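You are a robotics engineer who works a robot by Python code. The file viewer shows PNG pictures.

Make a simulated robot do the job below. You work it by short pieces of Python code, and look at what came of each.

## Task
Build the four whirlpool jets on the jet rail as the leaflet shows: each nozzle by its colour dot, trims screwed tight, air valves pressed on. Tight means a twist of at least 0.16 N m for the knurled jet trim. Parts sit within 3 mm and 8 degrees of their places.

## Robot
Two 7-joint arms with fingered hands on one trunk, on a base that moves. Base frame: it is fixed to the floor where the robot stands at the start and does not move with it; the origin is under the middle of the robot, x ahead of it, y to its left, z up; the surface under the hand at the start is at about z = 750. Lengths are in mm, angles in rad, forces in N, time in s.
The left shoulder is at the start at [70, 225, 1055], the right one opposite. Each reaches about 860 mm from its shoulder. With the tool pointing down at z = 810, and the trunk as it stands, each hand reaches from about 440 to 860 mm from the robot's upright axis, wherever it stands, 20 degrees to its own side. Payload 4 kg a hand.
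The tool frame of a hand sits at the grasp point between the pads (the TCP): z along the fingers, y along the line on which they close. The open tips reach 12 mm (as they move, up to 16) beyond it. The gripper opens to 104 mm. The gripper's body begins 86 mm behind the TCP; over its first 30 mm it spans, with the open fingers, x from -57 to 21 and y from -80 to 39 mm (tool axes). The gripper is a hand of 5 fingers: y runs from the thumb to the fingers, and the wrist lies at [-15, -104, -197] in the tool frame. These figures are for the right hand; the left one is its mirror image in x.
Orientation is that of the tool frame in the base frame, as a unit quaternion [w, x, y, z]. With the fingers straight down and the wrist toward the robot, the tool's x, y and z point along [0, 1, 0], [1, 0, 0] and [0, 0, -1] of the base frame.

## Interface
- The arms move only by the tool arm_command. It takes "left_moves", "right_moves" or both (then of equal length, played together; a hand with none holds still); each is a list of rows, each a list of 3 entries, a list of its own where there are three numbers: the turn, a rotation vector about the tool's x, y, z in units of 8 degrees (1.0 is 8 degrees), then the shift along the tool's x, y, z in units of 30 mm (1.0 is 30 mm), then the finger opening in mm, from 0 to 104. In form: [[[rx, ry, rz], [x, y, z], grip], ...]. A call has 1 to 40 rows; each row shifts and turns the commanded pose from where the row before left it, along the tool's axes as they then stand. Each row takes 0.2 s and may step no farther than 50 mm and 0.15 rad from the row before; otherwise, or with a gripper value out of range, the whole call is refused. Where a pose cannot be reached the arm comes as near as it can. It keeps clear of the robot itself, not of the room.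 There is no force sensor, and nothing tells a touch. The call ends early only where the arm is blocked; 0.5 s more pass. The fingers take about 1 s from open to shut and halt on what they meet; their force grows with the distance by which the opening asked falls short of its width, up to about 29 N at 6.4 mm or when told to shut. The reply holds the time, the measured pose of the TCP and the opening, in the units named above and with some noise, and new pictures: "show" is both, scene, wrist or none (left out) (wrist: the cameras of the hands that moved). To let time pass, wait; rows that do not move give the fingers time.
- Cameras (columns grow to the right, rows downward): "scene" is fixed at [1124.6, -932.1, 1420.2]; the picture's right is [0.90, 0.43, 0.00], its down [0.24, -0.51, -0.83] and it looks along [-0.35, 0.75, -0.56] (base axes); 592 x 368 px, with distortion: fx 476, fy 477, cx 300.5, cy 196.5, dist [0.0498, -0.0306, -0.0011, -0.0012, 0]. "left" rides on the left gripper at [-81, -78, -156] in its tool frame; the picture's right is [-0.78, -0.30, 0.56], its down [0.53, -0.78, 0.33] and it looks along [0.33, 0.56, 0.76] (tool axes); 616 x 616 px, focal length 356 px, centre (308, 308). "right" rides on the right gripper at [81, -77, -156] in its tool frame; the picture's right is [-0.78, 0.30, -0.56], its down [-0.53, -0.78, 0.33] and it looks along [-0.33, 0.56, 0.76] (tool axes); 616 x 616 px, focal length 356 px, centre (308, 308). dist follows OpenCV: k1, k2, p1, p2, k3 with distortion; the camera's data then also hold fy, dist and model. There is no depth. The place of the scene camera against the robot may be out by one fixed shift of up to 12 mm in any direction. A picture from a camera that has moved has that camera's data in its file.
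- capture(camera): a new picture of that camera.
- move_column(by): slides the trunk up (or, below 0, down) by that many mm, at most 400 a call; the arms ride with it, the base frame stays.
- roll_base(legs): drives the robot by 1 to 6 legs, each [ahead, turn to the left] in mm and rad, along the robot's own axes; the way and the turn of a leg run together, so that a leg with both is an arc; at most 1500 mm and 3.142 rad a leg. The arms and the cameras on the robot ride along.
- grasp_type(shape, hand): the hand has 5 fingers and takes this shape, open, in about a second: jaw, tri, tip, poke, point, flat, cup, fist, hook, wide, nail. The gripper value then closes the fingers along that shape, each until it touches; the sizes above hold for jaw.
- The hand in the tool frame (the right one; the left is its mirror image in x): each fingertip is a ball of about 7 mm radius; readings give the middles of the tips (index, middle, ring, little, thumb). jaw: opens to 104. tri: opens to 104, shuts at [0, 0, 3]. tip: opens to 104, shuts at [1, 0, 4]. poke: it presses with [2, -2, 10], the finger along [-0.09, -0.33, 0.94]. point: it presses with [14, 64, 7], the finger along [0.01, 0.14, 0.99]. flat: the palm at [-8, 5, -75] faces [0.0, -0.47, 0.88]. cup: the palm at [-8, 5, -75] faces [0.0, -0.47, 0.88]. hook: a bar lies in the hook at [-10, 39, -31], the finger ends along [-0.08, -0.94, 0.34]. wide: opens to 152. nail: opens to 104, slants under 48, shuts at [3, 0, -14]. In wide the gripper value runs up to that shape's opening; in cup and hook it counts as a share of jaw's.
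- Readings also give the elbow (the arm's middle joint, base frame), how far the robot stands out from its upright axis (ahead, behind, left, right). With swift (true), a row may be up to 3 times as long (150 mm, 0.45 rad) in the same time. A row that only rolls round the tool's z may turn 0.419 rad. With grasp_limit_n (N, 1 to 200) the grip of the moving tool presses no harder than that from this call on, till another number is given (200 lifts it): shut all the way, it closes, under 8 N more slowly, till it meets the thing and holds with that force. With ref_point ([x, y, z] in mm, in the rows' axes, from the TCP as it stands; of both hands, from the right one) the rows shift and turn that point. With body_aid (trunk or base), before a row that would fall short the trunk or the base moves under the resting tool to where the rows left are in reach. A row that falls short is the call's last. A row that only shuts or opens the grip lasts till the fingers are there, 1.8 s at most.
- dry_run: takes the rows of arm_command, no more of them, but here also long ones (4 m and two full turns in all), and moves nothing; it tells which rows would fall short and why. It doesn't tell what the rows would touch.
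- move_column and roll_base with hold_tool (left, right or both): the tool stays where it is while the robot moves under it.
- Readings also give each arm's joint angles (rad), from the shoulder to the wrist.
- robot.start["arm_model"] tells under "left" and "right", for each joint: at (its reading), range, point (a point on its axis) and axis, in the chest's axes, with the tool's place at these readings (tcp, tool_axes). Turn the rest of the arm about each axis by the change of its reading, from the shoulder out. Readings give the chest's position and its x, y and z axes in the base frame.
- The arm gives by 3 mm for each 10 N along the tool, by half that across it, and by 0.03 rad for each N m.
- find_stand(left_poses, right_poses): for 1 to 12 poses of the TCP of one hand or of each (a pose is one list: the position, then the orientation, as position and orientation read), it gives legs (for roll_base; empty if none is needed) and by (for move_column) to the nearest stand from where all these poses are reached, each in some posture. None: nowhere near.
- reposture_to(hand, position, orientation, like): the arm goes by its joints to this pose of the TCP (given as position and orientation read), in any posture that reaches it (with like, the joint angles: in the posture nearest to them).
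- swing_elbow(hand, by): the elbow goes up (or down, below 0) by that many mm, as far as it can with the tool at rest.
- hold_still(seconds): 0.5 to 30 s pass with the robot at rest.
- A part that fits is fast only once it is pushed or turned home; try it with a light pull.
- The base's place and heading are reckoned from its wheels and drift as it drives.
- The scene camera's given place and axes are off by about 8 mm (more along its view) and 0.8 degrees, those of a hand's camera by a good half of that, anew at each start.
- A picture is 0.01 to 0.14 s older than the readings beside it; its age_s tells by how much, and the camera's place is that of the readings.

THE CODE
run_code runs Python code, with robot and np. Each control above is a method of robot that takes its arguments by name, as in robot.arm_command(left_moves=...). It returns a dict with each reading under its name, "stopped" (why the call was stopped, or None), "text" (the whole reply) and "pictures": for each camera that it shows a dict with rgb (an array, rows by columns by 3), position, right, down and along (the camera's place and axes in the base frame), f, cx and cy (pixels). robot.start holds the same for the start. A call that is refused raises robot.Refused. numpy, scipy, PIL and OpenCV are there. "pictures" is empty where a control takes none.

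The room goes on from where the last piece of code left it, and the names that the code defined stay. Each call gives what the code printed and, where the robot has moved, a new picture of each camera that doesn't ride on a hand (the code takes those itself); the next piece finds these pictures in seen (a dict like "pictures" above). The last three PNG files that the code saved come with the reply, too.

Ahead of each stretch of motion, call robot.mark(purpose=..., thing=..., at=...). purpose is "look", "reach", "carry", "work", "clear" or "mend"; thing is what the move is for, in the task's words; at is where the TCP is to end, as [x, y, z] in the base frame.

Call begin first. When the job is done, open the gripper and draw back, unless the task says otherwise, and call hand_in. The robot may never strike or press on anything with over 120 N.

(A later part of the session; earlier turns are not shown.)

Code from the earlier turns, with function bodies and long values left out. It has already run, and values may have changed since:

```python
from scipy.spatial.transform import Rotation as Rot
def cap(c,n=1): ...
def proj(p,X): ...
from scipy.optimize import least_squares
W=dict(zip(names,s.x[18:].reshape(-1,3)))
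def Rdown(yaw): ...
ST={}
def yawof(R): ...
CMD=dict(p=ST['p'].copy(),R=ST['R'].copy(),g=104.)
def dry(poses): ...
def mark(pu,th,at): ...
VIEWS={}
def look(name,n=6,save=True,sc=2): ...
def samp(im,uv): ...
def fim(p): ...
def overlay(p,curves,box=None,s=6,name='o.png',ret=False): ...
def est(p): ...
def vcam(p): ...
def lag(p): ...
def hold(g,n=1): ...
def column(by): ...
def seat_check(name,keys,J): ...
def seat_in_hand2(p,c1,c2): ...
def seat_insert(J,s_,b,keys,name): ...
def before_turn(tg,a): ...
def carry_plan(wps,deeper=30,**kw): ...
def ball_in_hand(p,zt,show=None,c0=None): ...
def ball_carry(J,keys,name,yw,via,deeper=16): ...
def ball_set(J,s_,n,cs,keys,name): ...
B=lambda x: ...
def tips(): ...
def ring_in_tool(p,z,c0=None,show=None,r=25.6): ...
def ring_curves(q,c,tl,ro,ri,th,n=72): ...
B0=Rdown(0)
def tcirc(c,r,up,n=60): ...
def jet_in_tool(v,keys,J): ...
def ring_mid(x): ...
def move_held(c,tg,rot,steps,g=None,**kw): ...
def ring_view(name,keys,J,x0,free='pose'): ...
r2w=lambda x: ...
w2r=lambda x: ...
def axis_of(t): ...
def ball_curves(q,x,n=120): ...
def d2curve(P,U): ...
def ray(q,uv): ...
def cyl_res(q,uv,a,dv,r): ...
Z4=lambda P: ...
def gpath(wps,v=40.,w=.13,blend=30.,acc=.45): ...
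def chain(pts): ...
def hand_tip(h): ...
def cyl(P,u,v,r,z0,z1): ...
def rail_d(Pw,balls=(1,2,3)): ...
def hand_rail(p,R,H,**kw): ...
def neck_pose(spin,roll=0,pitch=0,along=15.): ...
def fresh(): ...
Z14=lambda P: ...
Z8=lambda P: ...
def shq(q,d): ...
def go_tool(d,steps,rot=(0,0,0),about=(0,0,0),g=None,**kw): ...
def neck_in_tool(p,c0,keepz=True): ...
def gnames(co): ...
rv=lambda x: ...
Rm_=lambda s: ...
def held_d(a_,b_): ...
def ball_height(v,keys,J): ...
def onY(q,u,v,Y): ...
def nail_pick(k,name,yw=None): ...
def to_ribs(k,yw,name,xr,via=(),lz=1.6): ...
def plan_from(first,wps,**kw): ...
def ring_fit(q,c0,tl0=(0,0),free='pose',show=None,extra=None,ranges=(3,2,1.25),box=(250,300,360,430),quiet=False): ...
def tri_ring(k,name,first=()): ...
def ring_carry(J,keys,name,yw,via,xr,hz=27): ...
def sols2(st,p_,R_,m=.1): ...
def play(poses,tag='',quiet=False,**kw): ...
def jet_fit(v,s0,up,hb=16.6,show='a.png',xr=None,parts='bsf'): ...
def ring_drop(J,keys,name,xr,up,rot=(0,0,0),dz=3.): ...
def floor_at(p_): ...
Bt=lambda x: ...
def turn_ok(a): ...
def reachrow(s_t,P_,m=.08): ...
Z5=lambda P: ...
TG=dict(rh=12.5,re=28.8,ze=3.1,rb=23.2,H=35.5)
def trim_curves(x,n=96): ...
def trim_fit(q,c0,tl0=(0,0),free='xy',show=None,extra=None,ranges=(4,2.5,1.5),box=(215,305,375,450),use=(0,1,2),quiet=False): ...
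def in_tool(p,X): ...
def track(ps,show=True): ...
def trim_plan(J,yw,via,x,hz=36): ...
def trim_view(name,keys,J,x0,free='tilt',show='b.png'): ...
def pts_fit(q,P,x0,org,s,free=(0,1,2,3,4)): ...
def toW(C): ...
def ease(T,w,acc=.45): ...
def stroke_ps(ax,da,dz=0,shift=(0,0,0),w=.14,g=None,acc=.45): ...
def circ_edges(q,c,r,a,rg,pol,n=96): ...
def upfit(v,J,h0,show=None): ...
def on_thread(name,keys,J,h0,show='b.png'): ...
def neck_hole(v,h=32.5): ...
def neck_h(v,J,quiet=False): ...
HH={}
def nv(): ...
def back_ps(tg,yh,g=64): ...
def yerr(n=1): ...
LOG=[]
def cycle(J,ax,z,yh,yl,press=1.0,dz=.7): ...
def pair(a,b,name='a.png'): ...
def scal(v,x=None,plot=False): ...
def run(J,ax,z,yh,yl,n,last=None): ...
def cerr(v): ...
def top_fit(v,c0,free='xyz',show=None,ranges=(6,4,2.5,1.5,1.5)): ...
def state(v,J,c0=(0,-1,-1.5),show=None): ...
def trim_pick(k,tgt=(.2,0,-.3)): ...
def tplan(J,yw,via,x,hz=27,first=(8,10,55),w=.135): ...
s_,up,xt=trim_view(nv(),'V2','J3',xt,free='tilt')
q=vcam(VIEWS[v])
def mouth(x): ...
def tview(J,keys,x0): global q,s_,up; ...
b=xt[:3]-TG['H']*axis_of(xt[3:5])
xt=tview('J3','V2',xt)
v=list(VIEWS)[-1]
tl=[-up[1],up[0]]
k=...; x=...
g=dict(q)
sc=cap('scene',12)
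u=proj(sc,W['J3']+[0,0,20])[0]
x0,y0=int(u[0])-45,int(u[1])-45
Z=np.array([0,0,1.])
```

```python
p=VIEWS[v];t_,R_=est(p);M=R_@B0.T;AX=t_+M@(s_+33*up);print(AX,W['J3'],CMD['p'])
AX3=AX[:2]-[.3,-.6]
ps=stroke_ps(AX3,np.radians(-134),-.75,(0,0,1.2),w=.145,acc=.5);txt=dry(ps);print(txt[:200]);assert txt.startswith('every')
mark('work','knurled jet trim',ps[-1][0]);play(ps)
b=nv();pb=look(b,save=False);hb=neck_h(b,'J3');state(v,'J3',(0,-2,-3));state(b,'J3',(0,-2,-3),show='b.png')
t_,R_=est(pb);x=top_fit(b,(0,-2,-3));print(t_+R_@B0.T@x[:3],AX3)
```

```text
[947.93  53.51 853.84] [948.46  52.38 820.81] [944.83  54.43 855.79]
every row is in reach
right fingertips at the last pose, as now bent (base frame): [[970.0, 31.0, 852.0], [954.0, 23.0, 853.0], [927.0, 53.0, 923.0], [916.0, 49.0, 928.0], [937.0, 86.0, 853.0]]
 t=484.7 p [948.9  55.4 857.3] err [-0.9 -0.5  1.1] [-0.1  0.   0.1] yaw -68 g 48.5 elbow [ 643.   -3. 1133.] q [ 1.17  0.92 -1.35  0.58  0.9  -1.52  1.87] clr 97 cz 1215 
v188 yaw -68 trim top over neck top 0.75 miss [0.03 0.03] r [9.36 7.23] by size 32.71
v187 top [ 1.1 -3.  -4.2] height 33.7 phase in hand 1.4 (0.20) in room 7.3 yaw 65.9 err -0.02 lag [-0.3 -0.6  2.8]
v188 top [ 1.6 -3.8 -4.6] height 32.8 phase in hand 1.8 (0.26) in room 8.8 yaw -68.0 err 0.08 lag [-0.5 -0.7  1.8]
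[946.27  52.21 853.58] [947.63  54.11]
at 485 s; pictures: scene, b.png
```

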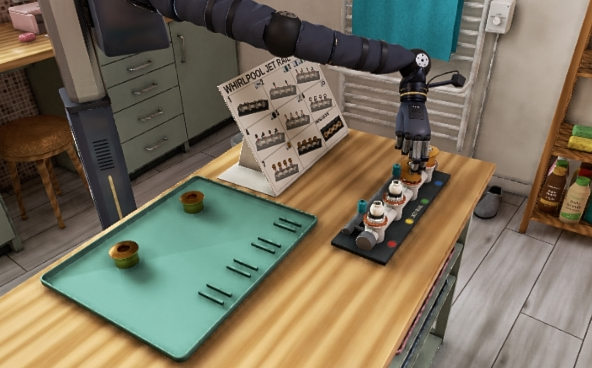

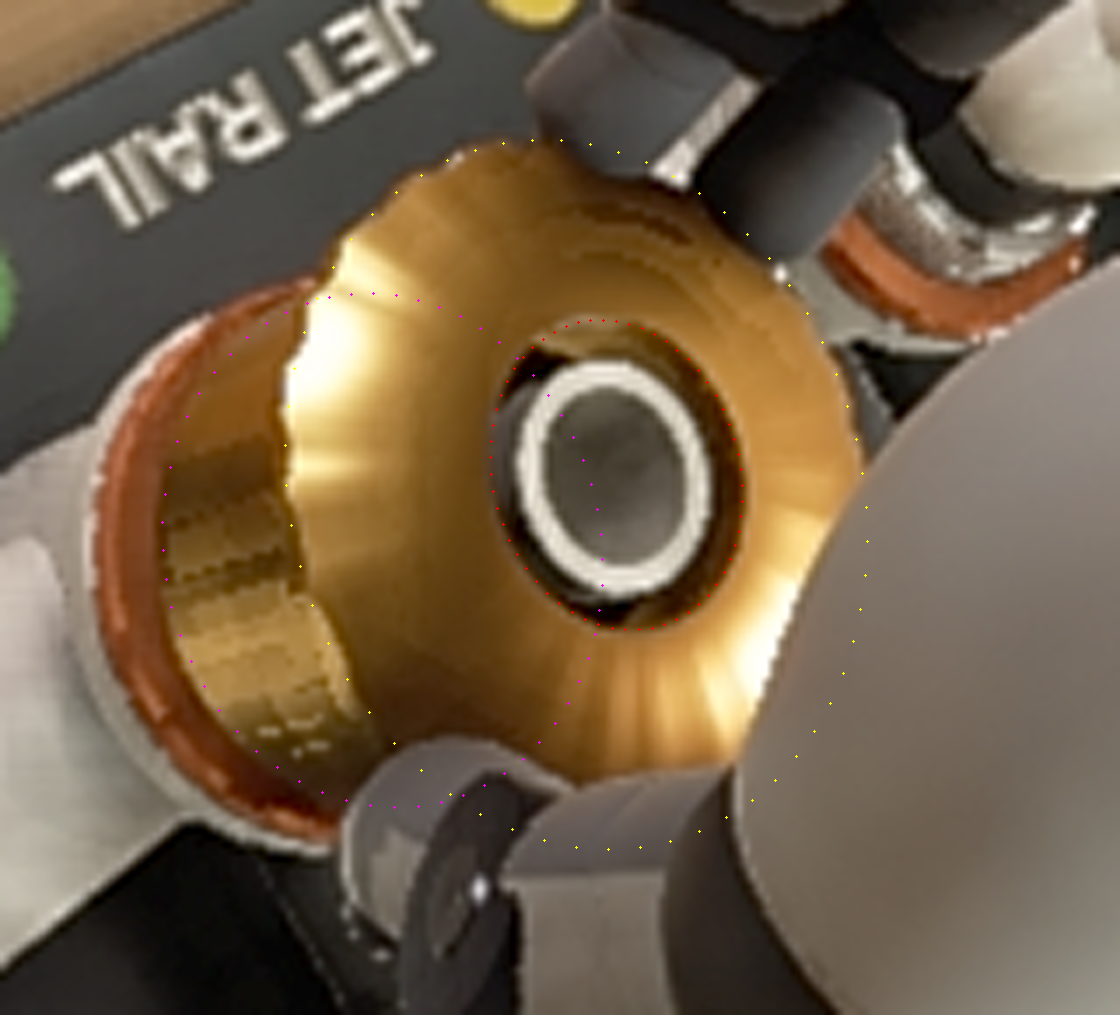

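```python
def qstate(v,J,c0):
    x=top_fit(v,c0);p=VIEWS[v];t_,R_=est(p);ph,am=scal(v,x);ye=np.degrees(Rot.from_matrix(R_@p['cR'].T).as_rotvec()[2]);P=t_+R_@B0.T@x[:3]
    return dict(x=x,ph=ph,am=am,ye=ye,h=P[2]-W[J][2],P=P,lag=lag(p),yaw=np.degrees(yawof(R_)))
def neck2(v,x):
    p=VIEWS[v];q=vcam(p);u=axis_of(x[3:5]);o=q['position'];best=None
    im=fim(q)
    for hh in np.arange(-2,9,.5):
        c=x[:3]+hh*u;U=[proj(q,tcirc(c,r,u,48)) for r in(8.3,6.2)];sc_=np.median(samp(im,U[0]).sum(1)-samp(im,U[1]).sum(1))
        if best is None or sc_>best[0]: best=(sc_,c)
    c=best[1]
    for rg in(2,1.5,1.25):
        u2,n2,d2,g2=circ_edges(q,c,7.25,u,rg,1,48);E=u2+d2[:,None]*n2;w=np.clip(g2/np.percentile(g2,60),0,1)
        f=lambda y:((proj(q,tcirc(c+[y[0],y[1],0],7.25,u,48))-E)*n2).sum(1)*w
        s=least_squares(f,[0,0],loss='cauchy',f_scale=.3);c=c+[s.x[0],s.x[1],0]
    k=np.linalg.lstsq(np.c_[c-o,-u],x[:3]-o,rcond=None)[0];return -k[1]
TOT={'J3':134.}
def cycle(J,ax,z,yh,yl,press=.9,N=12):
    ps=back_ps(np.r_[ax,z],np.radians(yh));p_,R_,_=ps[-1];keep=dict(CMD);CMD['p'],CMD['R'],CMD['g']=p_,R_,0
    ps2=stroke_ps(ax,np.radians(yl-yh),-2*(yh-yl)/360,(0,0,-press),w=.145,acc=.5);CMD.update(keep)
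    txt=dry(ps+ps2);assert txt.startswith('every') and len(ps+ps2)<=40,txt
    mark('work','knurled jet trim',p_);play(ps+[(p_,R_,0)],quiet=True,grasp_limit_n=N)
    a=nv();look(a,save=False);A=qstate(a,J,(0,-.5,-1.4));ga=ST['g']
    if not 45<ga<55 or not -5<A['x'][2]<1.5 or np.abs(A['x'][:2]).max()>4: print('odd grip',ga,A);pair(a,a);raise RuntimeError('grip')
    mark('work','knurled jet trim',ps2[-1][0]);play(ps2,quiet=True)
    b=nv();look(b,save=False);B=qstate(b,J,A['x'][:3]);TOT[J]=TOT.get(J,0)+yh-yl
    A['nk'],B['nk']=neck2(a,A['x']),neck2(b,B['x']);sl=(B['ph']-A['ph']+7.5)%15-7.5
    print(a,'t=%.0f tot %.0f z %.1f'%(ST['r']['time'],TOT[J],z),'| neck %.2f %.2f'%(A['nk'],B['nk']),'h %.1f %.1f'%(A['h'],B['h']),'top',A['x'][:3].round(1),B['x'][:3].round(1),'lag',A['lag'].round(1),B['lag'].round(1),'yerr %.2f %.2f'%(A['ye'],B['ye']),'slip %.1f'%sl,'thumb %.1f'%tips()[4,1],'q6 %.2f'%ST['r']['right_joint angles'][5])
    LOG.append((J,a,b,A,B));return A,B,sl
def run(J,ax,z,yh,yl,n,N=12):
    for i in range(n):
        A,B,sl=cycle(J,ax,z,yh,yl,N=N);z-=2*(yh-yl)/360
        if abs(sl-1.5)>3.5 or B['ye']-A['ye']>.6: print('changed');break
    pair(*LOG[-1][1:3]);return z
zz=run('J3',np.array([947.2,53.3]),855.5,67,-71,2)
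```

```text
v189 t=494 tot 272 z 855.5 | neck -0.16 -0.19 h 31.6 32.4 top [ 1.6 -0.2 -2.7] [ 1.  -0.4 -2.3] lag [ 1.  -1.  -0.4] [0.1 0.7 1.7] yerr -0.18 -0.14 slip -0.2 thumb -0.2 q6 -1.55
v191 t=502 tot 410 z 854.7 | neck -0.82 -1.18 h 31.6 32.0 top [ 1.1 -0.4 -2.7] [ 0.4 -0.6 -1.7] lag [ 0.1 -0.9  0.5] [-0.3 -0.6  1.5] yerr -0.12 -0.30 slip 0.5 thumb -0.1 q6 -1.54
at 502 s; pictures: scene, a.png
```

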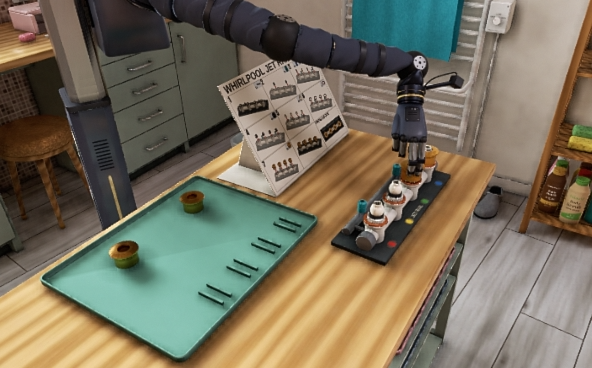

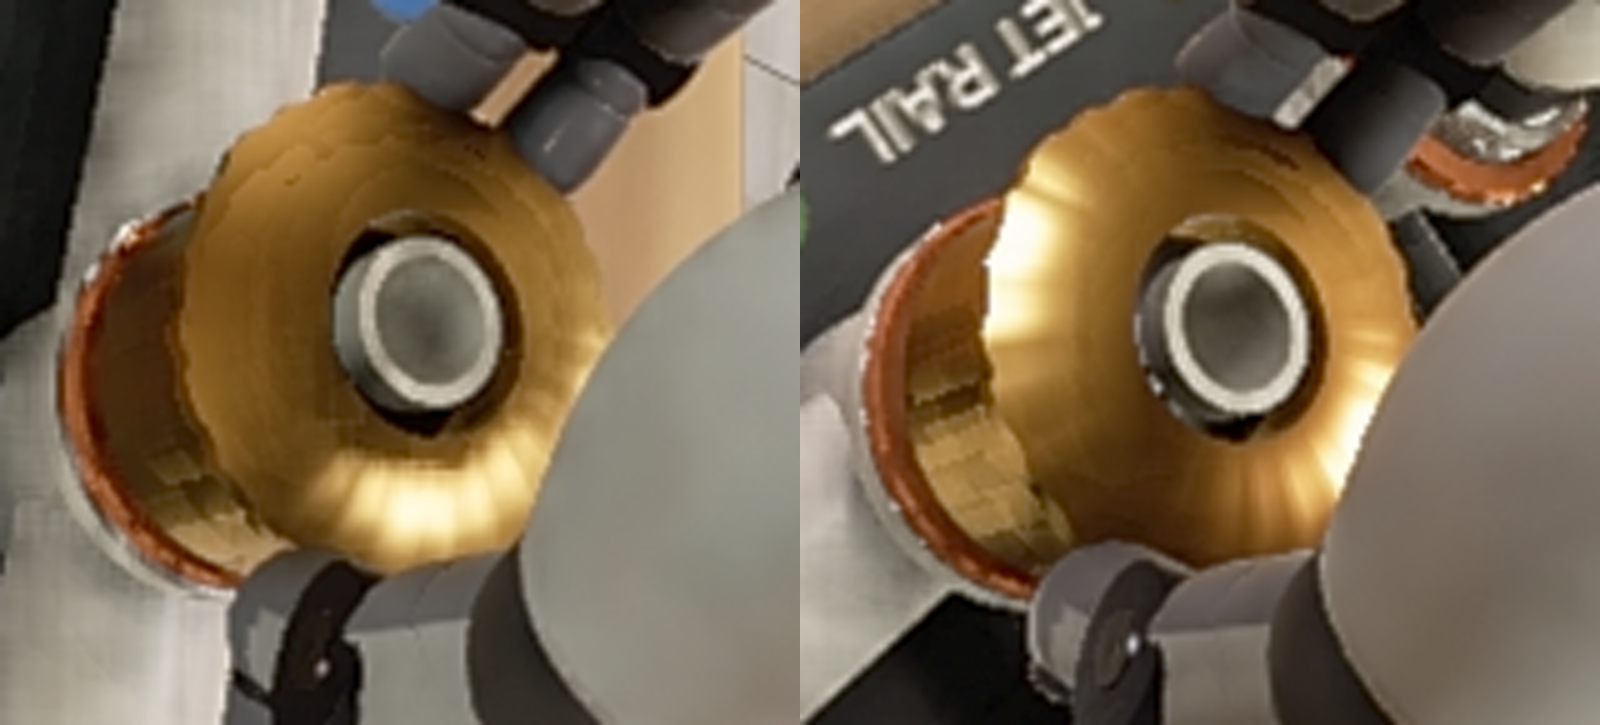

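```python
zz=run('J3',np.array([947.3,53.4]),zz-.5,67,-71,4)
```

```text
v193 t=512 tot 548 z 853.5 | neck -1.72 -1.92 h 30.6 30.0 top [ 1.   0.8 -2.7] [ 0.4 -0.  -2.5] lag [ 1.6 -1.   0.6] [-1.8 -0.8  1.4] yerr -0.20 -0.27 slip 1.9 thumb -0.9 q6 -1.55
v195 t=521 tot 686 z 852.7 | neck -2.32 -2.68 h 30.3 30.0 top [ 1.3 -0.2 -2.8] [ 0.6 -1.2 -2.3] lag [ 0.1 -1.   1.2] [ 0.2 -0.   2.1] yerr -0.19 -0.23 slip 1.2 thumb -1.2 q6 -1.56
v197 t=530 tot 824 z 851.9 | neck -3.07 -3.61 h 28.8 29.0 top [ 1.  -0.  -3.2] [ 0.5 -0.3 -3. ] lag [ 1.  -0.3  0.9] [-0.6 -0.4  2.5] yerr -0.16 -0.61 slip 1.5 thumb -0.8 q6 -1.57
v199 t=538 tot 962 z 851.2 | neck -3.95 -4.38 h 28.6 28.0 top [ 0.9 -0.5 -3.6] [ 0.2 -0.9 -3.4] lag [ 0.3 -0.8  1.9] [0.3 0.2 2.7] yerr -0.17 -0.31 slip 0.5 thumb -0.5 q6 -1.57
at 538 s; pictures: scene, a.png
```

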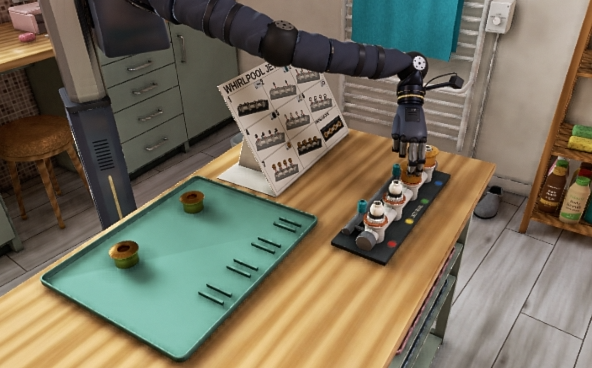

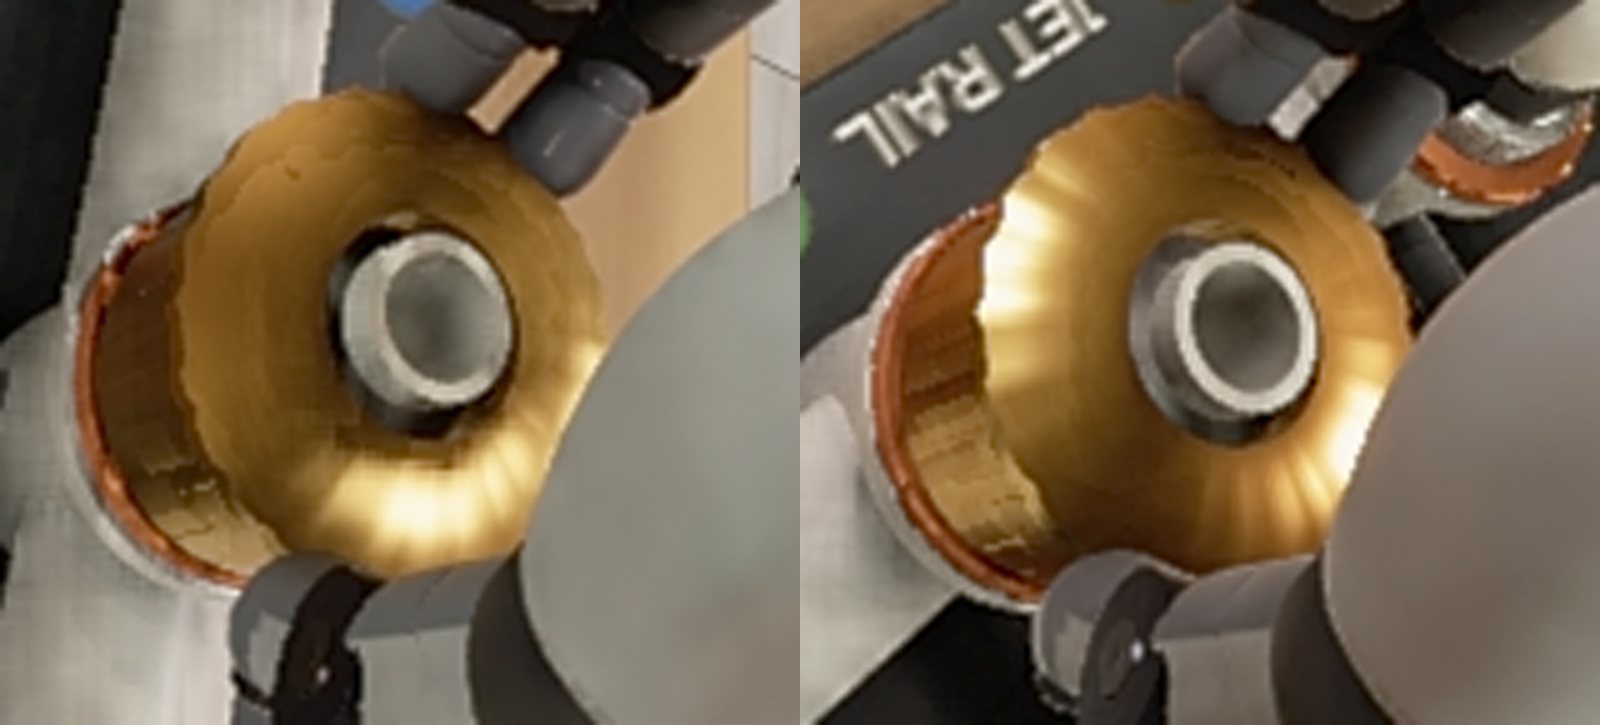

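```python
zz=run('J3',np.array([947.4,53.3]),zz-2.0,67,-71,1,N=15);print(cerr(LOG[-1][2]),tips()[[0,1,4]].ravel())
```

```text
v201 t=548 tot 1100 z 848.4 | neck -4.93 -5.32 h 27.5 28.5 top [ 1.1  0.2 -2.8] [ 0.2 -0.9 -1.6] lag [ 1.1 -1.3  2.7] [ 0.2 -0.   4.2] yerr -0.32 0.12 slip -4.6 thumb -3.2 q6 -1.57
changed
(array([-0.38, -0.27,  0.12]), array([-0.1,  0.9,  4.6]), array([-0.53, -0.32,  0.11])) [ 31.2   7.8  -3.9  32.4  -8.6  -4.1 -33.3  -3.2  -3.2]
at 547 s; pictures: scene, a.png
```

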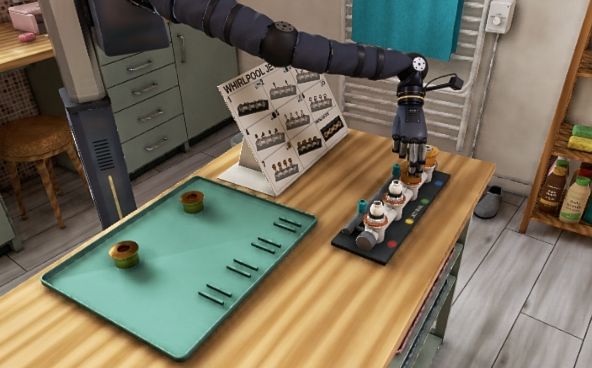

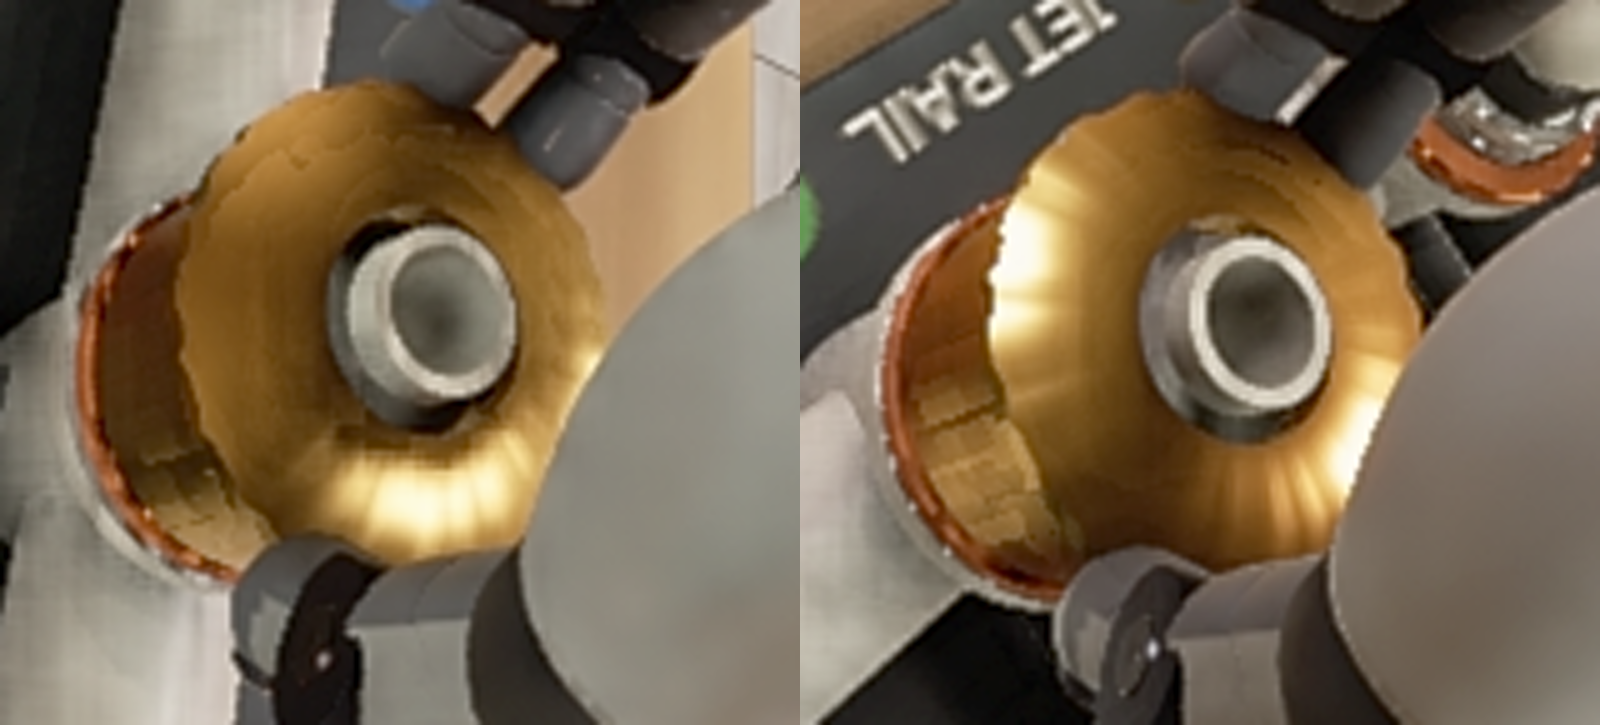

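```python
def tighten(J,ax,z,yh,da=24,N=16):
    state(list(VIEWS)[-1],J)
    ps=back_ps(np.r_[ax,z],np.radians(yh));p_,R_,_=ps[-1];keep=dict(CMD);CMD['p'],CMD['R'],CMD['g']=p_,R_,0
    ps2=stroke_ps(ax,np.radians(-da),0,(0,0,-.8),w=.08,acc=.5);CMD.update(keep);assert dry(ps+ps2).startswith('every')
    mark('work','knurled jet trim',p_);play(ps+[(p_,R_,0)],quiet=True,grasp_limit_n=N)
    a=nv();look(a,save=False);x=state(a,J)[0];print(tips()[[0,1,4]].ravel(),ST['g'])
    assert -4.5<x[2]<1.5
    play(ps2,quiet=True);b=nv();look(b,save=False);state(b,J);print(tips()[[0,1,4]].ravel(),ST['g']);pair(a,b)
tighten('J3',np.array([947.5,53.2]),846.5,-25)
```

```text
v202 top [ 0.2 -0.9 -1.6] height 28.5 phase in hand 1.8 (0.26) in room 5.9 yaw -70.9 err 0.12 lag [ 0.2 -0.   4.2]
v203 top [-0.6 -0.8 -0.9] height 27.8 phase in hand 1.8 (0.13) in room 6.2 yaw -25.5 err -0.53 lag [ 0.3 -0.7  3. ]
[ 30.8   9.4  -4.   31.   -8.8  -3.9 -35.8  -0.3  -2.8] 50.5
v204 top [ 0.4 -1.3  3.5] height 27.5 phase in hand -5.6 (0.22) in room 6.0 yaw -48.4 err 0.58 lag [-0.   0.1 -0.9]
[ 28.6   8.3  -4.   28.2  -7.3  -4.7 -32.4  -4.7  -2.8] 43.3
at 553 s; pictures: scene, a.png
```

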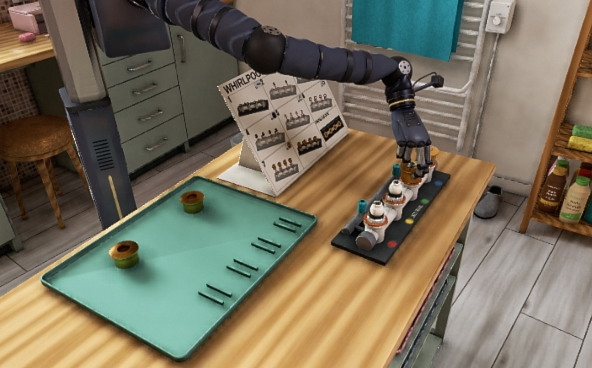

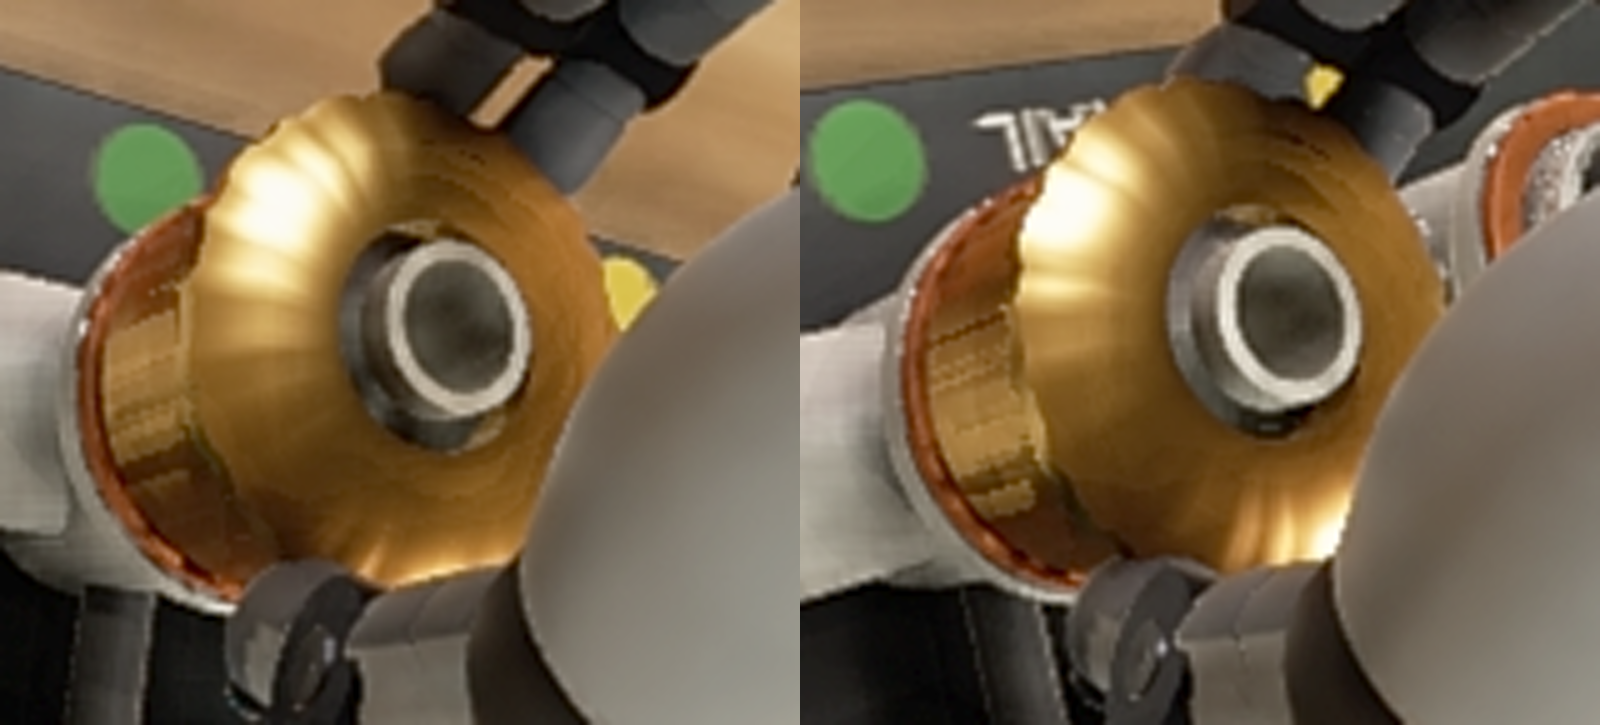

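```python
import re,json
def dry_tips(d):
    r=robot.dry_run(right_moves=[[[0,0,0],[float(a) for a in CMD['R'].T@np.array(d,float)/30],float(CMD['g'])]]);t=r['text']
    return np.array(json.loads(re.search(r'(\[\[.*\]\])',t.split('fingertips')[-1]).group(1))),t.startswith('every')
def resync(ds=([-200,-30,60],[-60,-260,80],[-150,-200,200],[-250,-200,60])):
    T0,_=dry_tips([0,0,0]);A=[];Bm=[]
    for d in ds:
        T,ok=dry_tips(d)
        if ok: A.append(d);Bm.append((T-T0).mean(0))
    dR=Rot.align_vectors(np.array(Bm),np.array(A,float))[0];R=dR.as_matrix()@CMD['R']
    p=(T0-np.array(ST['r']['right_fingertips'])@R.T).mean(0)
    print('n',len(A),'turn',np.degrees(dR.as_rotvec()).round(2),'shift',(p-CMD['p']).round(1),'res',np.abs(dR.apply(A)-Bm).max().round(2));return p,R
pn,Rn=resync()
```

```text
n 4 turn [-0.01  0.01 -0.37] shift [0.1 0.4 3.4] res 0.25
at 553 s; pictures: scene
```

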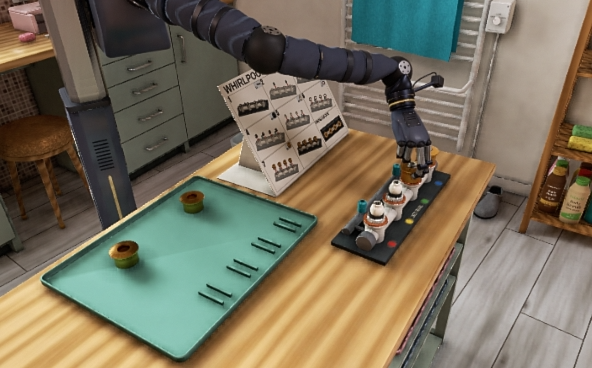

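```python
CMD['p'],CMD['R']=pn,Rn
t=CMD['p'].copy();y0=yawof(CMD['R']);s=W['t2']
for y_,yv in ((-1.7,-1.0),(-1.9,-1.1),(-2.1,-1.2),(-2.3,-1.3)):
    w1=[(t+[0,0,48],y0,68),([780,-170,890],yv,70),(s+[12,10,62],y_,70),(s+[0,0,26],y_,70)]
    ps=plan_from(hold(66),w1,blend=30);ext=ps+[(s-[0,0,1],Rdown(y_),70)];print(y_,len(ps),dry(ext)[:220].split('\n')[0]);track(ext)
```

```text
-1.7 20 every row is in reach
-1.4/92/0.59 -1.5/97/0.55 -1.5/109/0.49 -1.5/121/0.49 -1.5/141/0.54 -1.4/156/0.59 -1.4/168/0.63 -1.3/178/0.68 -1.3/176/0.65 -1.2/162/0.57 -1.2/144/0.51 -1.2/131/0.44 -1.1/124/0.38 -1.1/123/0.32 -1.1/129/0.26 -1.0/141/0.20 -1.0/159/0.16 -0.9/181/0.10 -0.9/197/0.10 -0.9/202/0.06 -0.9/202/0.00 [ 1.28  2.49 -2.56  1.95  0.61 -0.93  2.73]
-1.9 20 every row is in reach
-1.4/92/0.59 -1.5/97/0.55 -1.5/109/0.49 -1.5/121/0.48 -1.5/136/0.50 -1.4/155/0.57 -1.4/172/0.65 -1.3/183/0.73 -1.2/185/0.66 -1.1/168/0.59 -1.1/151/0.49 -1.1/138/0.38 -1.0/130/0.28 -0.9/128/0.21 -0.9/133/0.13 -0.8/144/0.06 -0.8/161/0.01 -0.7/182/0.00 -0.8/198/0.03 -0.8/202/0.03 -0.9/201/0.00 [ 1.17  2.33 -2.56  1.92  0.82 -0.87  2.92]
-2.1 20 every row is in reach
-1.4/92/0.59 -1.5/97/0.55 -1.5/109/0.48 -1.5/121/0.47 -1.5/135/0.48 -1.5/154/0.54 -1.3/180/0.73 -1.1/192/0.62 -1.0/187/0.55 -1.0/172/0.44 -0.9/158/0.34 -0.9/146/0.23 -0.8/138/0.14 -0.7/136/0.04 -0.7/141/0.01 -0.7/152/0.01 -0.7/168/0.00 -0.7/189/0.01 -0.7/205/0.02 -0.8/207/0.01 -0.8/205/0.02 [ 1.09  2.23 -2.54  1.86  1.07 -0.81  2.98]
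-2.3 20 every row is in reach
-1.4/92/0.59 -1.5/97/0.55 -1.5/109/0.48 -1.5/120/0.46 -1.5/134/0.47 -1.5/149/0.49 -1.4/169/0.59 -1.3/183/0.65 -1.2/187/0.57 -1.2/174/0.47 -1.1/162/0.37 -1.1/153/0.28 -1.0/148/0.20 -0.9/146/0.13 -0.8/151/0.08 -0.8/162/0.05 -0.7/179/0.04 -0.6/201/0.05 -0.5/202/0.03 -0.6/203/0.00 -0.7/202/0.01 [ 0.99  2.13 -2.52  1.8   1.35 -0.74  2.99]
at 553 s; pictures: scene
```

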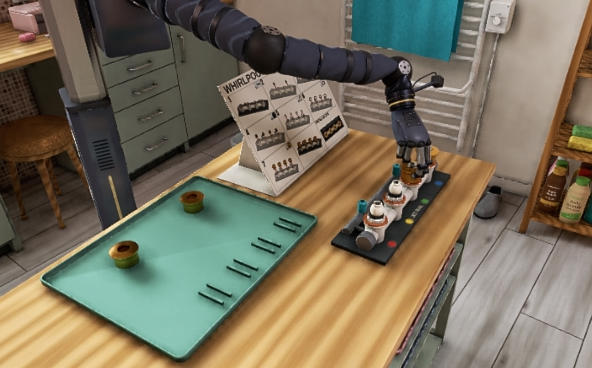

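```python
def emu(a,wps):
    """wps: (p,yaw) in the room after a base turn by a; long rows"""
    o=[(CMD['p']+[0,0,48],CMD['R'],70)];y=yawof(CMD['R'])
    for p_,yw in wps:
        p1=before_turn(np.array(p_,float),a);y1=yw-a;n=max(1,int(np.ceil(abs(y1-y)/1.2)));p0=o[-1][0]
        for k in range(1,n+1): o.append((p0+(p1-p0)*k/n,Rdown(y+(y1-y)*k/n),70))
        y=y1
    return dry(o).split('\n')[0][:130]
D=np.radians
for h_ in(.96,.8,.7,.6):
    a=h_-.96;print('heading',h_)
    for yp in(-1.4,-1.8):
        print(' t2',yp,emu(a,[(W['t2']+[12,10,62],yp),(W['t2']-[3,3,2],yp)]))
    for yh in(66,72,78):
        print(' J2 hi',yh,emu(a,[([860,-160,905],-.5),(W['J2']+[0,0,90],D(yh)),(W['J2']+[0,0,26],D(yh))]))
    for yl in(-70,-80,-90):
        print(' J2 lo',yl,emu(a,[(W['J2']+[0,0,35],D(0)),(W['J2']+[0,0,35],D(yl))]))
    for yp in(.3,.7,1.1):
        print(' t1',yp,emu(a,[(W['J2']+[0,0,80],D(-30)),([720,-150,890],(yp-.5)/2),(W['t1']+[15,0,62],yp),(W['t1']-[3,0,2],yp)]))
```

```text
heading 0.96
 t2 -1.4 every row is in reach
 t2 -1.8 every row is in reach
 J2 hi 66 every row is in reach
 J2 hi 72 every row is in reach
 J2 hi 78 every row is in reach
 J2 lo -70 every row is in reach
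 J2 lo -80 every row is in reach
 J2 lo -90 every row is in reach
 t1 0.3 every row is in reach
 t1 0.7 every row is in reach
 t1 1.1 every row is in reach
heading 0.8
 t2 -1.4 every row is in reach
 t2 -1.8 every row is in reach
 J2 hi 66 every row is in reach
 J2 hi 72 every row is in reach
 J2 hi 78 right hand would fall short: row 5 (row 5: the arm is stretched; short by 17.0 mm and 0.0 rad; the last pose is in reach with the 
 J2 lo -70 every row is in reach
 J2 lo -80 every row is in reach
 J2 lo -90 every row is in reach
 t1 0.3 every row is in reach
 t1 0.7 every row is in reach
 t1 1.1 every row is in reach
heading 0.7
 t2 -1.4 every row is in reach
 t2 -1.8 every row is in reach
 J2 hi 66 every row is in reach
 J2 hi 72 right hand would fall short: row 5 (row 5: the arm is stretched; short by 10.0 mm and 0.0 rad; the last pose is in reach with the 
 J2 hi 78 right hand would fall short: row 5 (row 5: the arm is stretched; short by 59.0 mm and 0.0 rad; the last pose is in reach with the 
 J2 lo -70 every row is in reach
 J2 lo -80 every row is in reach
 J2 lo -90 right hand would fall short: row 4 (row 4: the arm is stretched; short by 2.0 mm and 0.14 rad; the last pose is in reach with the 
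 t1 0.3 every row is in reach
 t1 0.7 every row is in reach
 t1 1.1 every row is in reach
heading 0.6
 t2 -1.4 every row is in reach
 t2 -1.8 every row is in reach
 J2 hi 66 right hand would fall short: row 5 (row 5: the arm is stretched; short by 11.0 mm and 0.0 rad; the last pose is in reach with the 
 J2 hi 72 right hand would fall short: row 5 (row 5: joint 4 at its end (1 is at the shoulder); short by 54.0 mm and 0.0 rad; the last pose 
 J2 hi 78 right hand would fall short: row 4, 5 (row 4: the arm is stretched; short by 7.0 mm and 0.087 rad; no clear posture reaches the la
 J2 lo -70 every row is in reach
 J2 lo -80 right hand would fall short: row 5 (row 5: the arm is stretched; short by 1.0 mm and 0.14 rad; the last pose is in reach with the 
 J2 lo -90 right hand would fall short: row 5 (row 5: joint 4 at its end (1 is at the shoulder); short by 3.0 mm and 0.297 rad; no clear post
 t1 0.3 every row is in reach
 t1 0.7 every row is in reach
 t1 1.1 every row is in reach
at 553 s; pictures: scene
```

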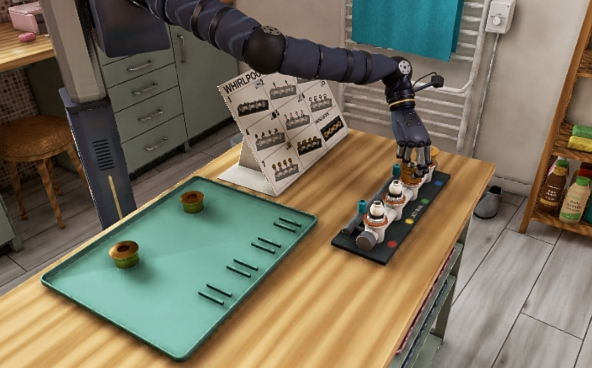

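```python
y_=-1.7;w1=[(t+[0,0,48],y0,68),([780,-170,890],-1.0,70),(s+[12,10,62],y_,70),(s+[0,0,26],y_,70)]
ps=plan_from(hold(56)+hold(68),w1,blend=30);ext=ps+[(s-[2,2,2],Rdown(y_),70)];assert dry(ext).startswith('every')
mark('reach','knurled jet trim',s+[0,0,26]);play(ps)
v=nv();p=look(v,save=False);x=trim_fit(vcam(p),in_tool(p,s),ranges=(6,4,2.5,1.5),show='b.png',box=(180,310,340,460));print(in_tool(p,s),lag(p))
```

```text
t=558.2 p [ 472.1 -410.6  815.8] err [ 3.6 -0.1  1. ] [0.  0.  0.1] yaw -97 g 68.7 elbow [ 411. -323. 1314.] q [ 1.02  2.35 -2.51  2.01  0.64 -0.8   2.93] clr 201 cz 1213 
trim top [  0.27  -3.51 -26.6 ] tilt deg [0. 0.] n [53, 92, 37] e 0.33
[  0.52  -3.   -26.6 ] [3.03 0.13 0.6 ]
at 558 s; pictures: scene, b.png
```

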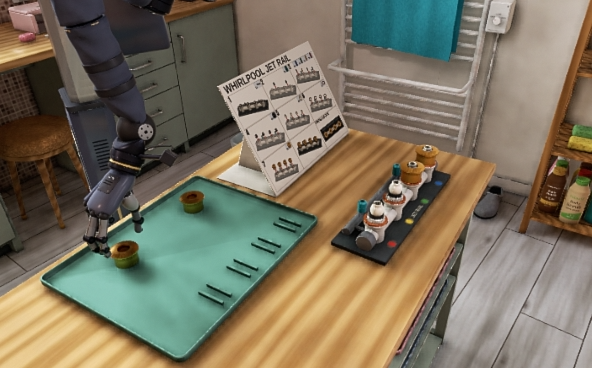

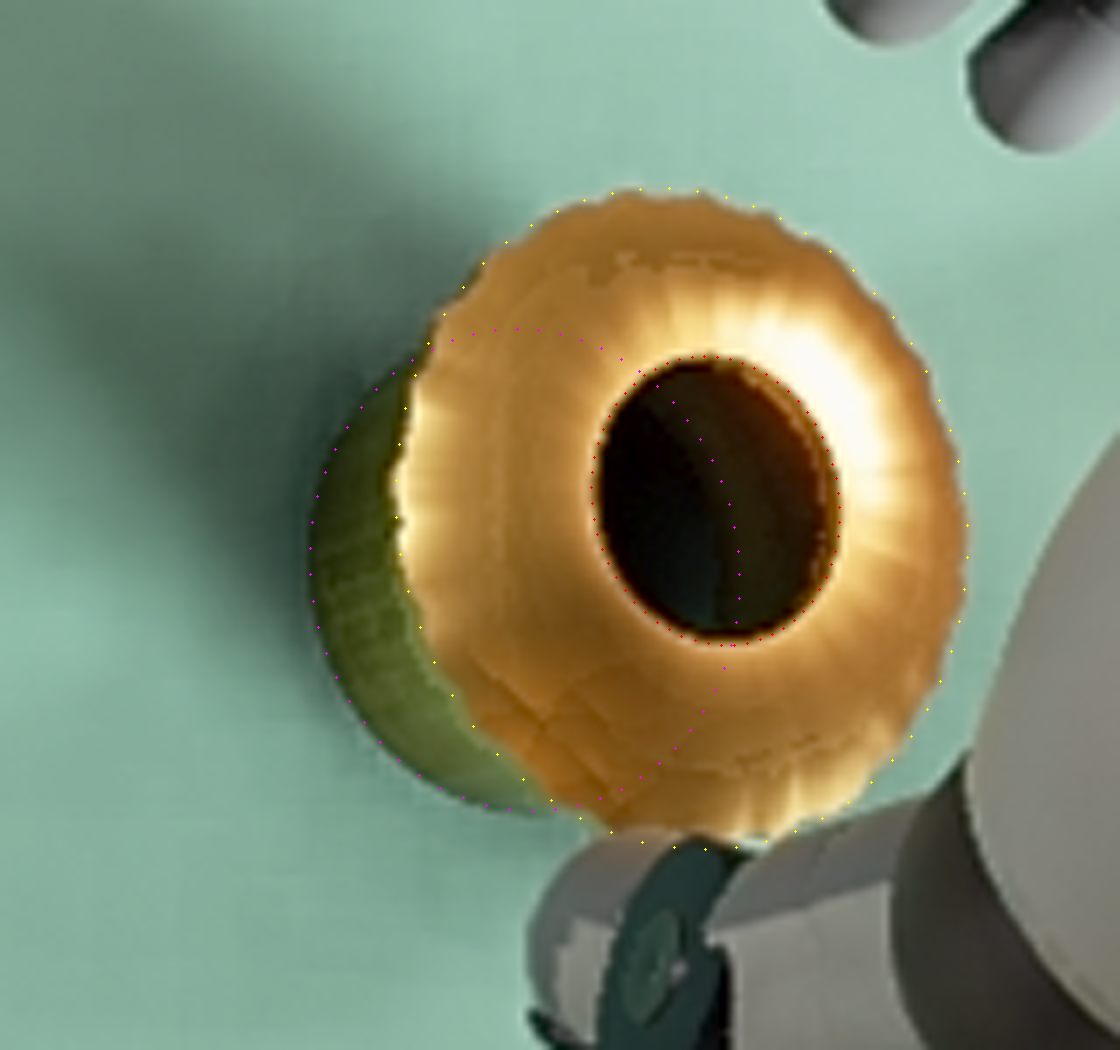

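```python
xt=trim_pick('t2',(.3,0,-.2))
for yw in (D(72),D(76)):
    for via in ([([840,-200,905],-.6,0)],[([800,-260,900],-.9,0),([890,-110,910],0,0)]):
        ps,ext,txt=tplan('J2',yw,via,xt,first=(10,8,62));print(round(yw,2),via[-1],len(ps),txt)
        if txt.startswith('every'): track(ext)
```

```text
trim top [  0.27  -3.51 -26.6 ] tilt deg [0. 0.] n [53, 92, 37] e 0.33
trim top [-1.28  1.56  0.49] tilt deg [0. 0.] n [33, 72, 37] e 0.33
z by reading 1.26 lag [ 1.09  0.05 -0.86]
Traceback (most recent call last):
  File "code255", line 1, in <module>
    xt=trim_pick('t2',(.3,0,-.2))
  File "code236", line 7, in trim_pick
    if np.linalg.norm(x[:2]-tgt[:2])>2.5 or not -1.5<.5*(z+x[2])<.7: crop(p,220,270,400,490,5,'a.png');raise RuntimeError('off')
                                                                                                       ^^^^^^^^^^^^^^^^^^^^^^^^^
RuntimeError: off
at 560 s; pictures: scene, a.png
```

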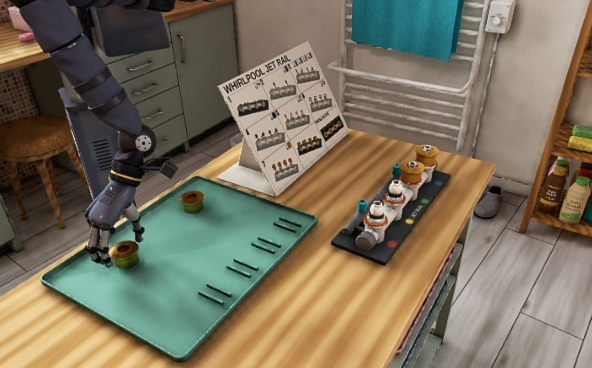

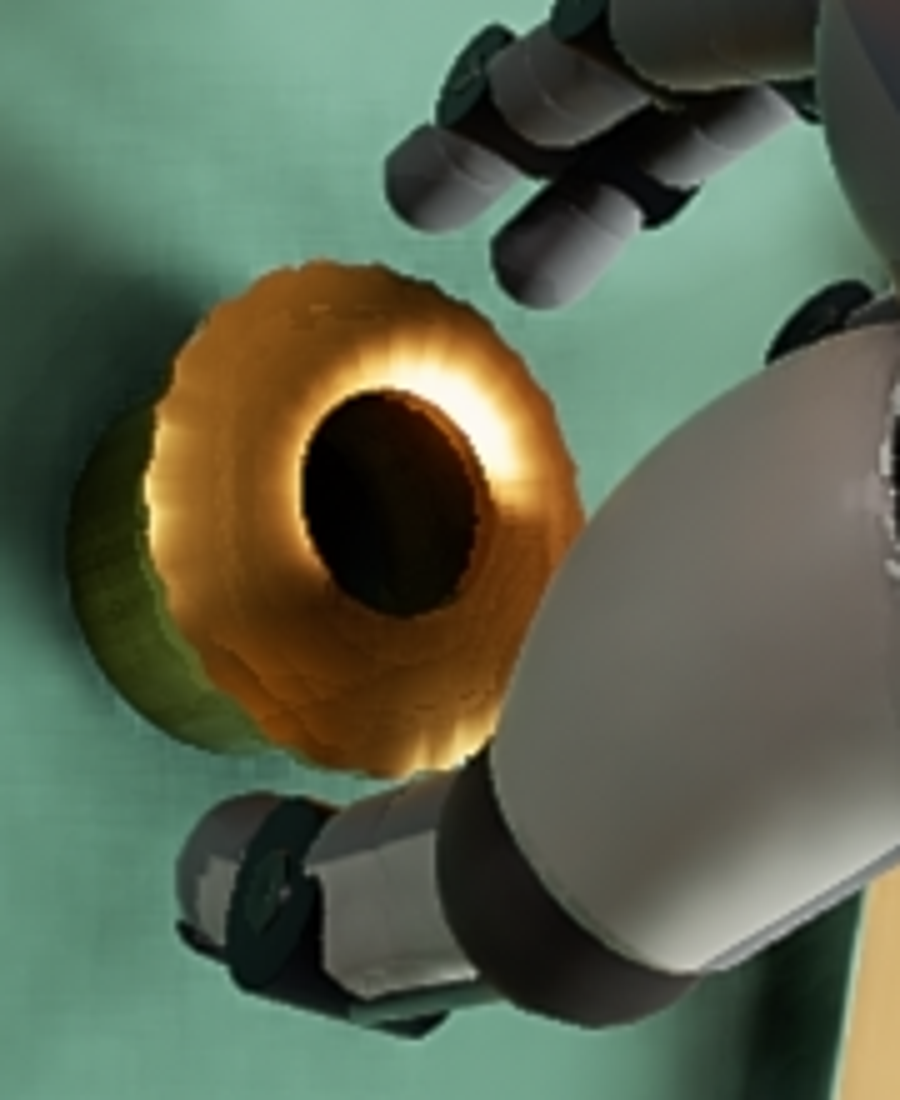

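```python
M=CMD['R']@B0.T;p1=CMD['p']+M@np.array([-1.3,1.3,1.6])
play([(p1,CMD['R'],64),(p1,CMD['R'],60),(p1,CMD['R'],0),(p1,CMD['R'],0)],grasp_limit_n=12);print(tips()[[0,1,4]].ravel(),ST['g'])
p2=look(nv(),save=False);print(in_tool(p2,W['t2']));xt=trim_fit(vcam(p2),[0,0,-.7],free='pose',show='a.png')
for yw in (D(72),D(76)):
    for via in ([([840,-200,905],-.6,0)],[([800,-260,900],-.9,0),([890,-110,910],0,0)]):
        ps,ext,txt=tplan('J2',yw,via,xt,first=(10,8,62));print(round(yw,2),via[-1],len(ps),txt)
        if txt.startswith('every'): track(ext)
```

```text
t=561.7 p [ 467.  -409.   789.6] err [ 0.5 -0.1 -0.4] [-0.1  0.1  0.1] yaw -97 g 50.5 elbow [ 350. -344. 1273.] q [ 1.28  2.49 -2.56  1.96  0.61 -0.94  2.73] clr 200 cz 1216 
[ 35.3   9.   -3.9  33.8  -8.8  -3.3 -31.7   0.5  -3.4] 50.5
[ 1.69  1.25 -0.67]
trim top [ 3.74  1.07 -1.33] tilt deg [1.1 0.8] n [41, 60, 36] e 0.13
1.26 ([840, -200, 905], -0.6, 0) 29 every row is in reach
-0.9/199/0.04 -0.9/195/0.06 -1.0/184/0.04 -1.0/169/0.10 -1.0/158/0.14 -1.0/151/0.19 -1.0/148/0.24 -1.0/150/0.29 -1.0/156/0.33 -1.0/166/0.38 -0.9/179/0.43 -0.9/195/0.48 -0.9/200/0.54 -0.8/199/0.56 -0.7/198/0.57 -0.6/198/0.58 -0.5/197/0.59 -0.4/197/0.60 -0.3/196/0.62 -0.4/192/0.64 -0.4/188/0.67 -0.5/182/0.70 -0.6/175/0.73 -0.7/170/0.60 -0.8/163/0.51 -0.9/157/0.39 -1.0/150/0.29 -1.0/140/0.23 -1.0/136/0.16 -1.0/129/0.08 -1.0/120/0.04 [ 0.98  1.34 -1.65  0.51  2.83 -1.04 -1.58]
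1.26 ([890, -110, 910], 0, 0) 30 every row is in reach
-0.9/199/0.04 -0.9/195/0.06 -1.0/187/0.05 -1.0/175/0.10 -1.0/167/0.15 -1.0/163/0.19 -1.0/163/0.25 -1.0/168/0.29 -1.0/176/0.33 -1.0/188/0.38 -1.0/203/0.44 -0.9/203/0.49 -0.9/201/0.52 -0.8/200/0.54 -0.8/198/0.57 -0.7/197/0.59 -0.6/195/0.62 -0.6/193/0.65 -0.5/192/0.67 -0.4/191/0.68 -0.4/189/0.71 -0.4/184/0.73 -0.5/179/0.76 -0.5/175/0.66 -0.6/170/0.52 -0.7/164/0.42 -0.9/157/0.35 -1.0/149/0.29 -1.0/140/0.23 -1.0/136/0.16 -1.0/129/0.08 -1.0/120/0.04 [ 0.98  1.34 -1.65  0.51  2.83 -1.04 -1.58]
1.33 ([840, -200, 905], -0.6, 0) 30 every row is in reach
-0.9/199/0.04 -0.9/195/0.06 -1.0/185/0.04 -1.0/170/0.10 -1.0/159/0.14 -1.0/151/0.18 -1.0/148/0.23 -1.0/149/0.29 -1.0/155/0.33 -1.0/164/0.37 -0.9/177/0.42 -0.9/192/0.47 -0.9/200/0.53 -0.8/199/0.56 -0.7/198/0.57 -0.6/198/0.58 -0.5/198/0.58 -0.4/197/0.59 -0.4/197/0.61 -0.3/194/0.63 -0.4/190/0.65 -0.4/185/0.68 -0.5/179/0.72 -0.6/174/0.60 -0.7/168/0.50 -0.8/161/0.43 -0.9/155/0.33 -1.1/148/0.19 -1.1/139/0.04 -1.1/133/0.02 -1.1/123/0.03 -1.2/110/0.02 [ 0.98  1.27 -1.65  0.36  2.84 -1.16 -1.66]
1.33 ([890, -110, 910], 0, 0) 30 every row is in reach
-0.9/199/0.04 -0.9/195/0.06 -1.0/186/0.04 -1.0/174/0.10 -1.0/166/0.15 -1.0/163/0.20 -1.0/164/0.25 -1.0/169/0.29 -1.0/178/0.34 -1.0/190/0.39 -1.0/205/0.45 -0.9/202/0.50 -0.9/201/0.53 -0.8/200/0.55 -0.8/198/0.57 -0.7/196/0.60 -0.6/194/0.63 -0.5/193/0.66 -0.5/192/0.67 -0.4/189/0.69 -0.4/187/0.71 -0.4/182/0.74 -0.5/177/0.77 -0.6/172/0.62 -0.7/167/0.50 -0.8/161/0.41 -0.9/154/0.35 -1.0/149/0.15 -1.1/139/0.04 -1.1/133/0.02 -1.1/123/0.03 -1.2/110/0.02 [ 0.98  1.27 -1.65  0.36  2.84 -1.16 -1.66]
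at 562 s; pictures: scene, a.png
```

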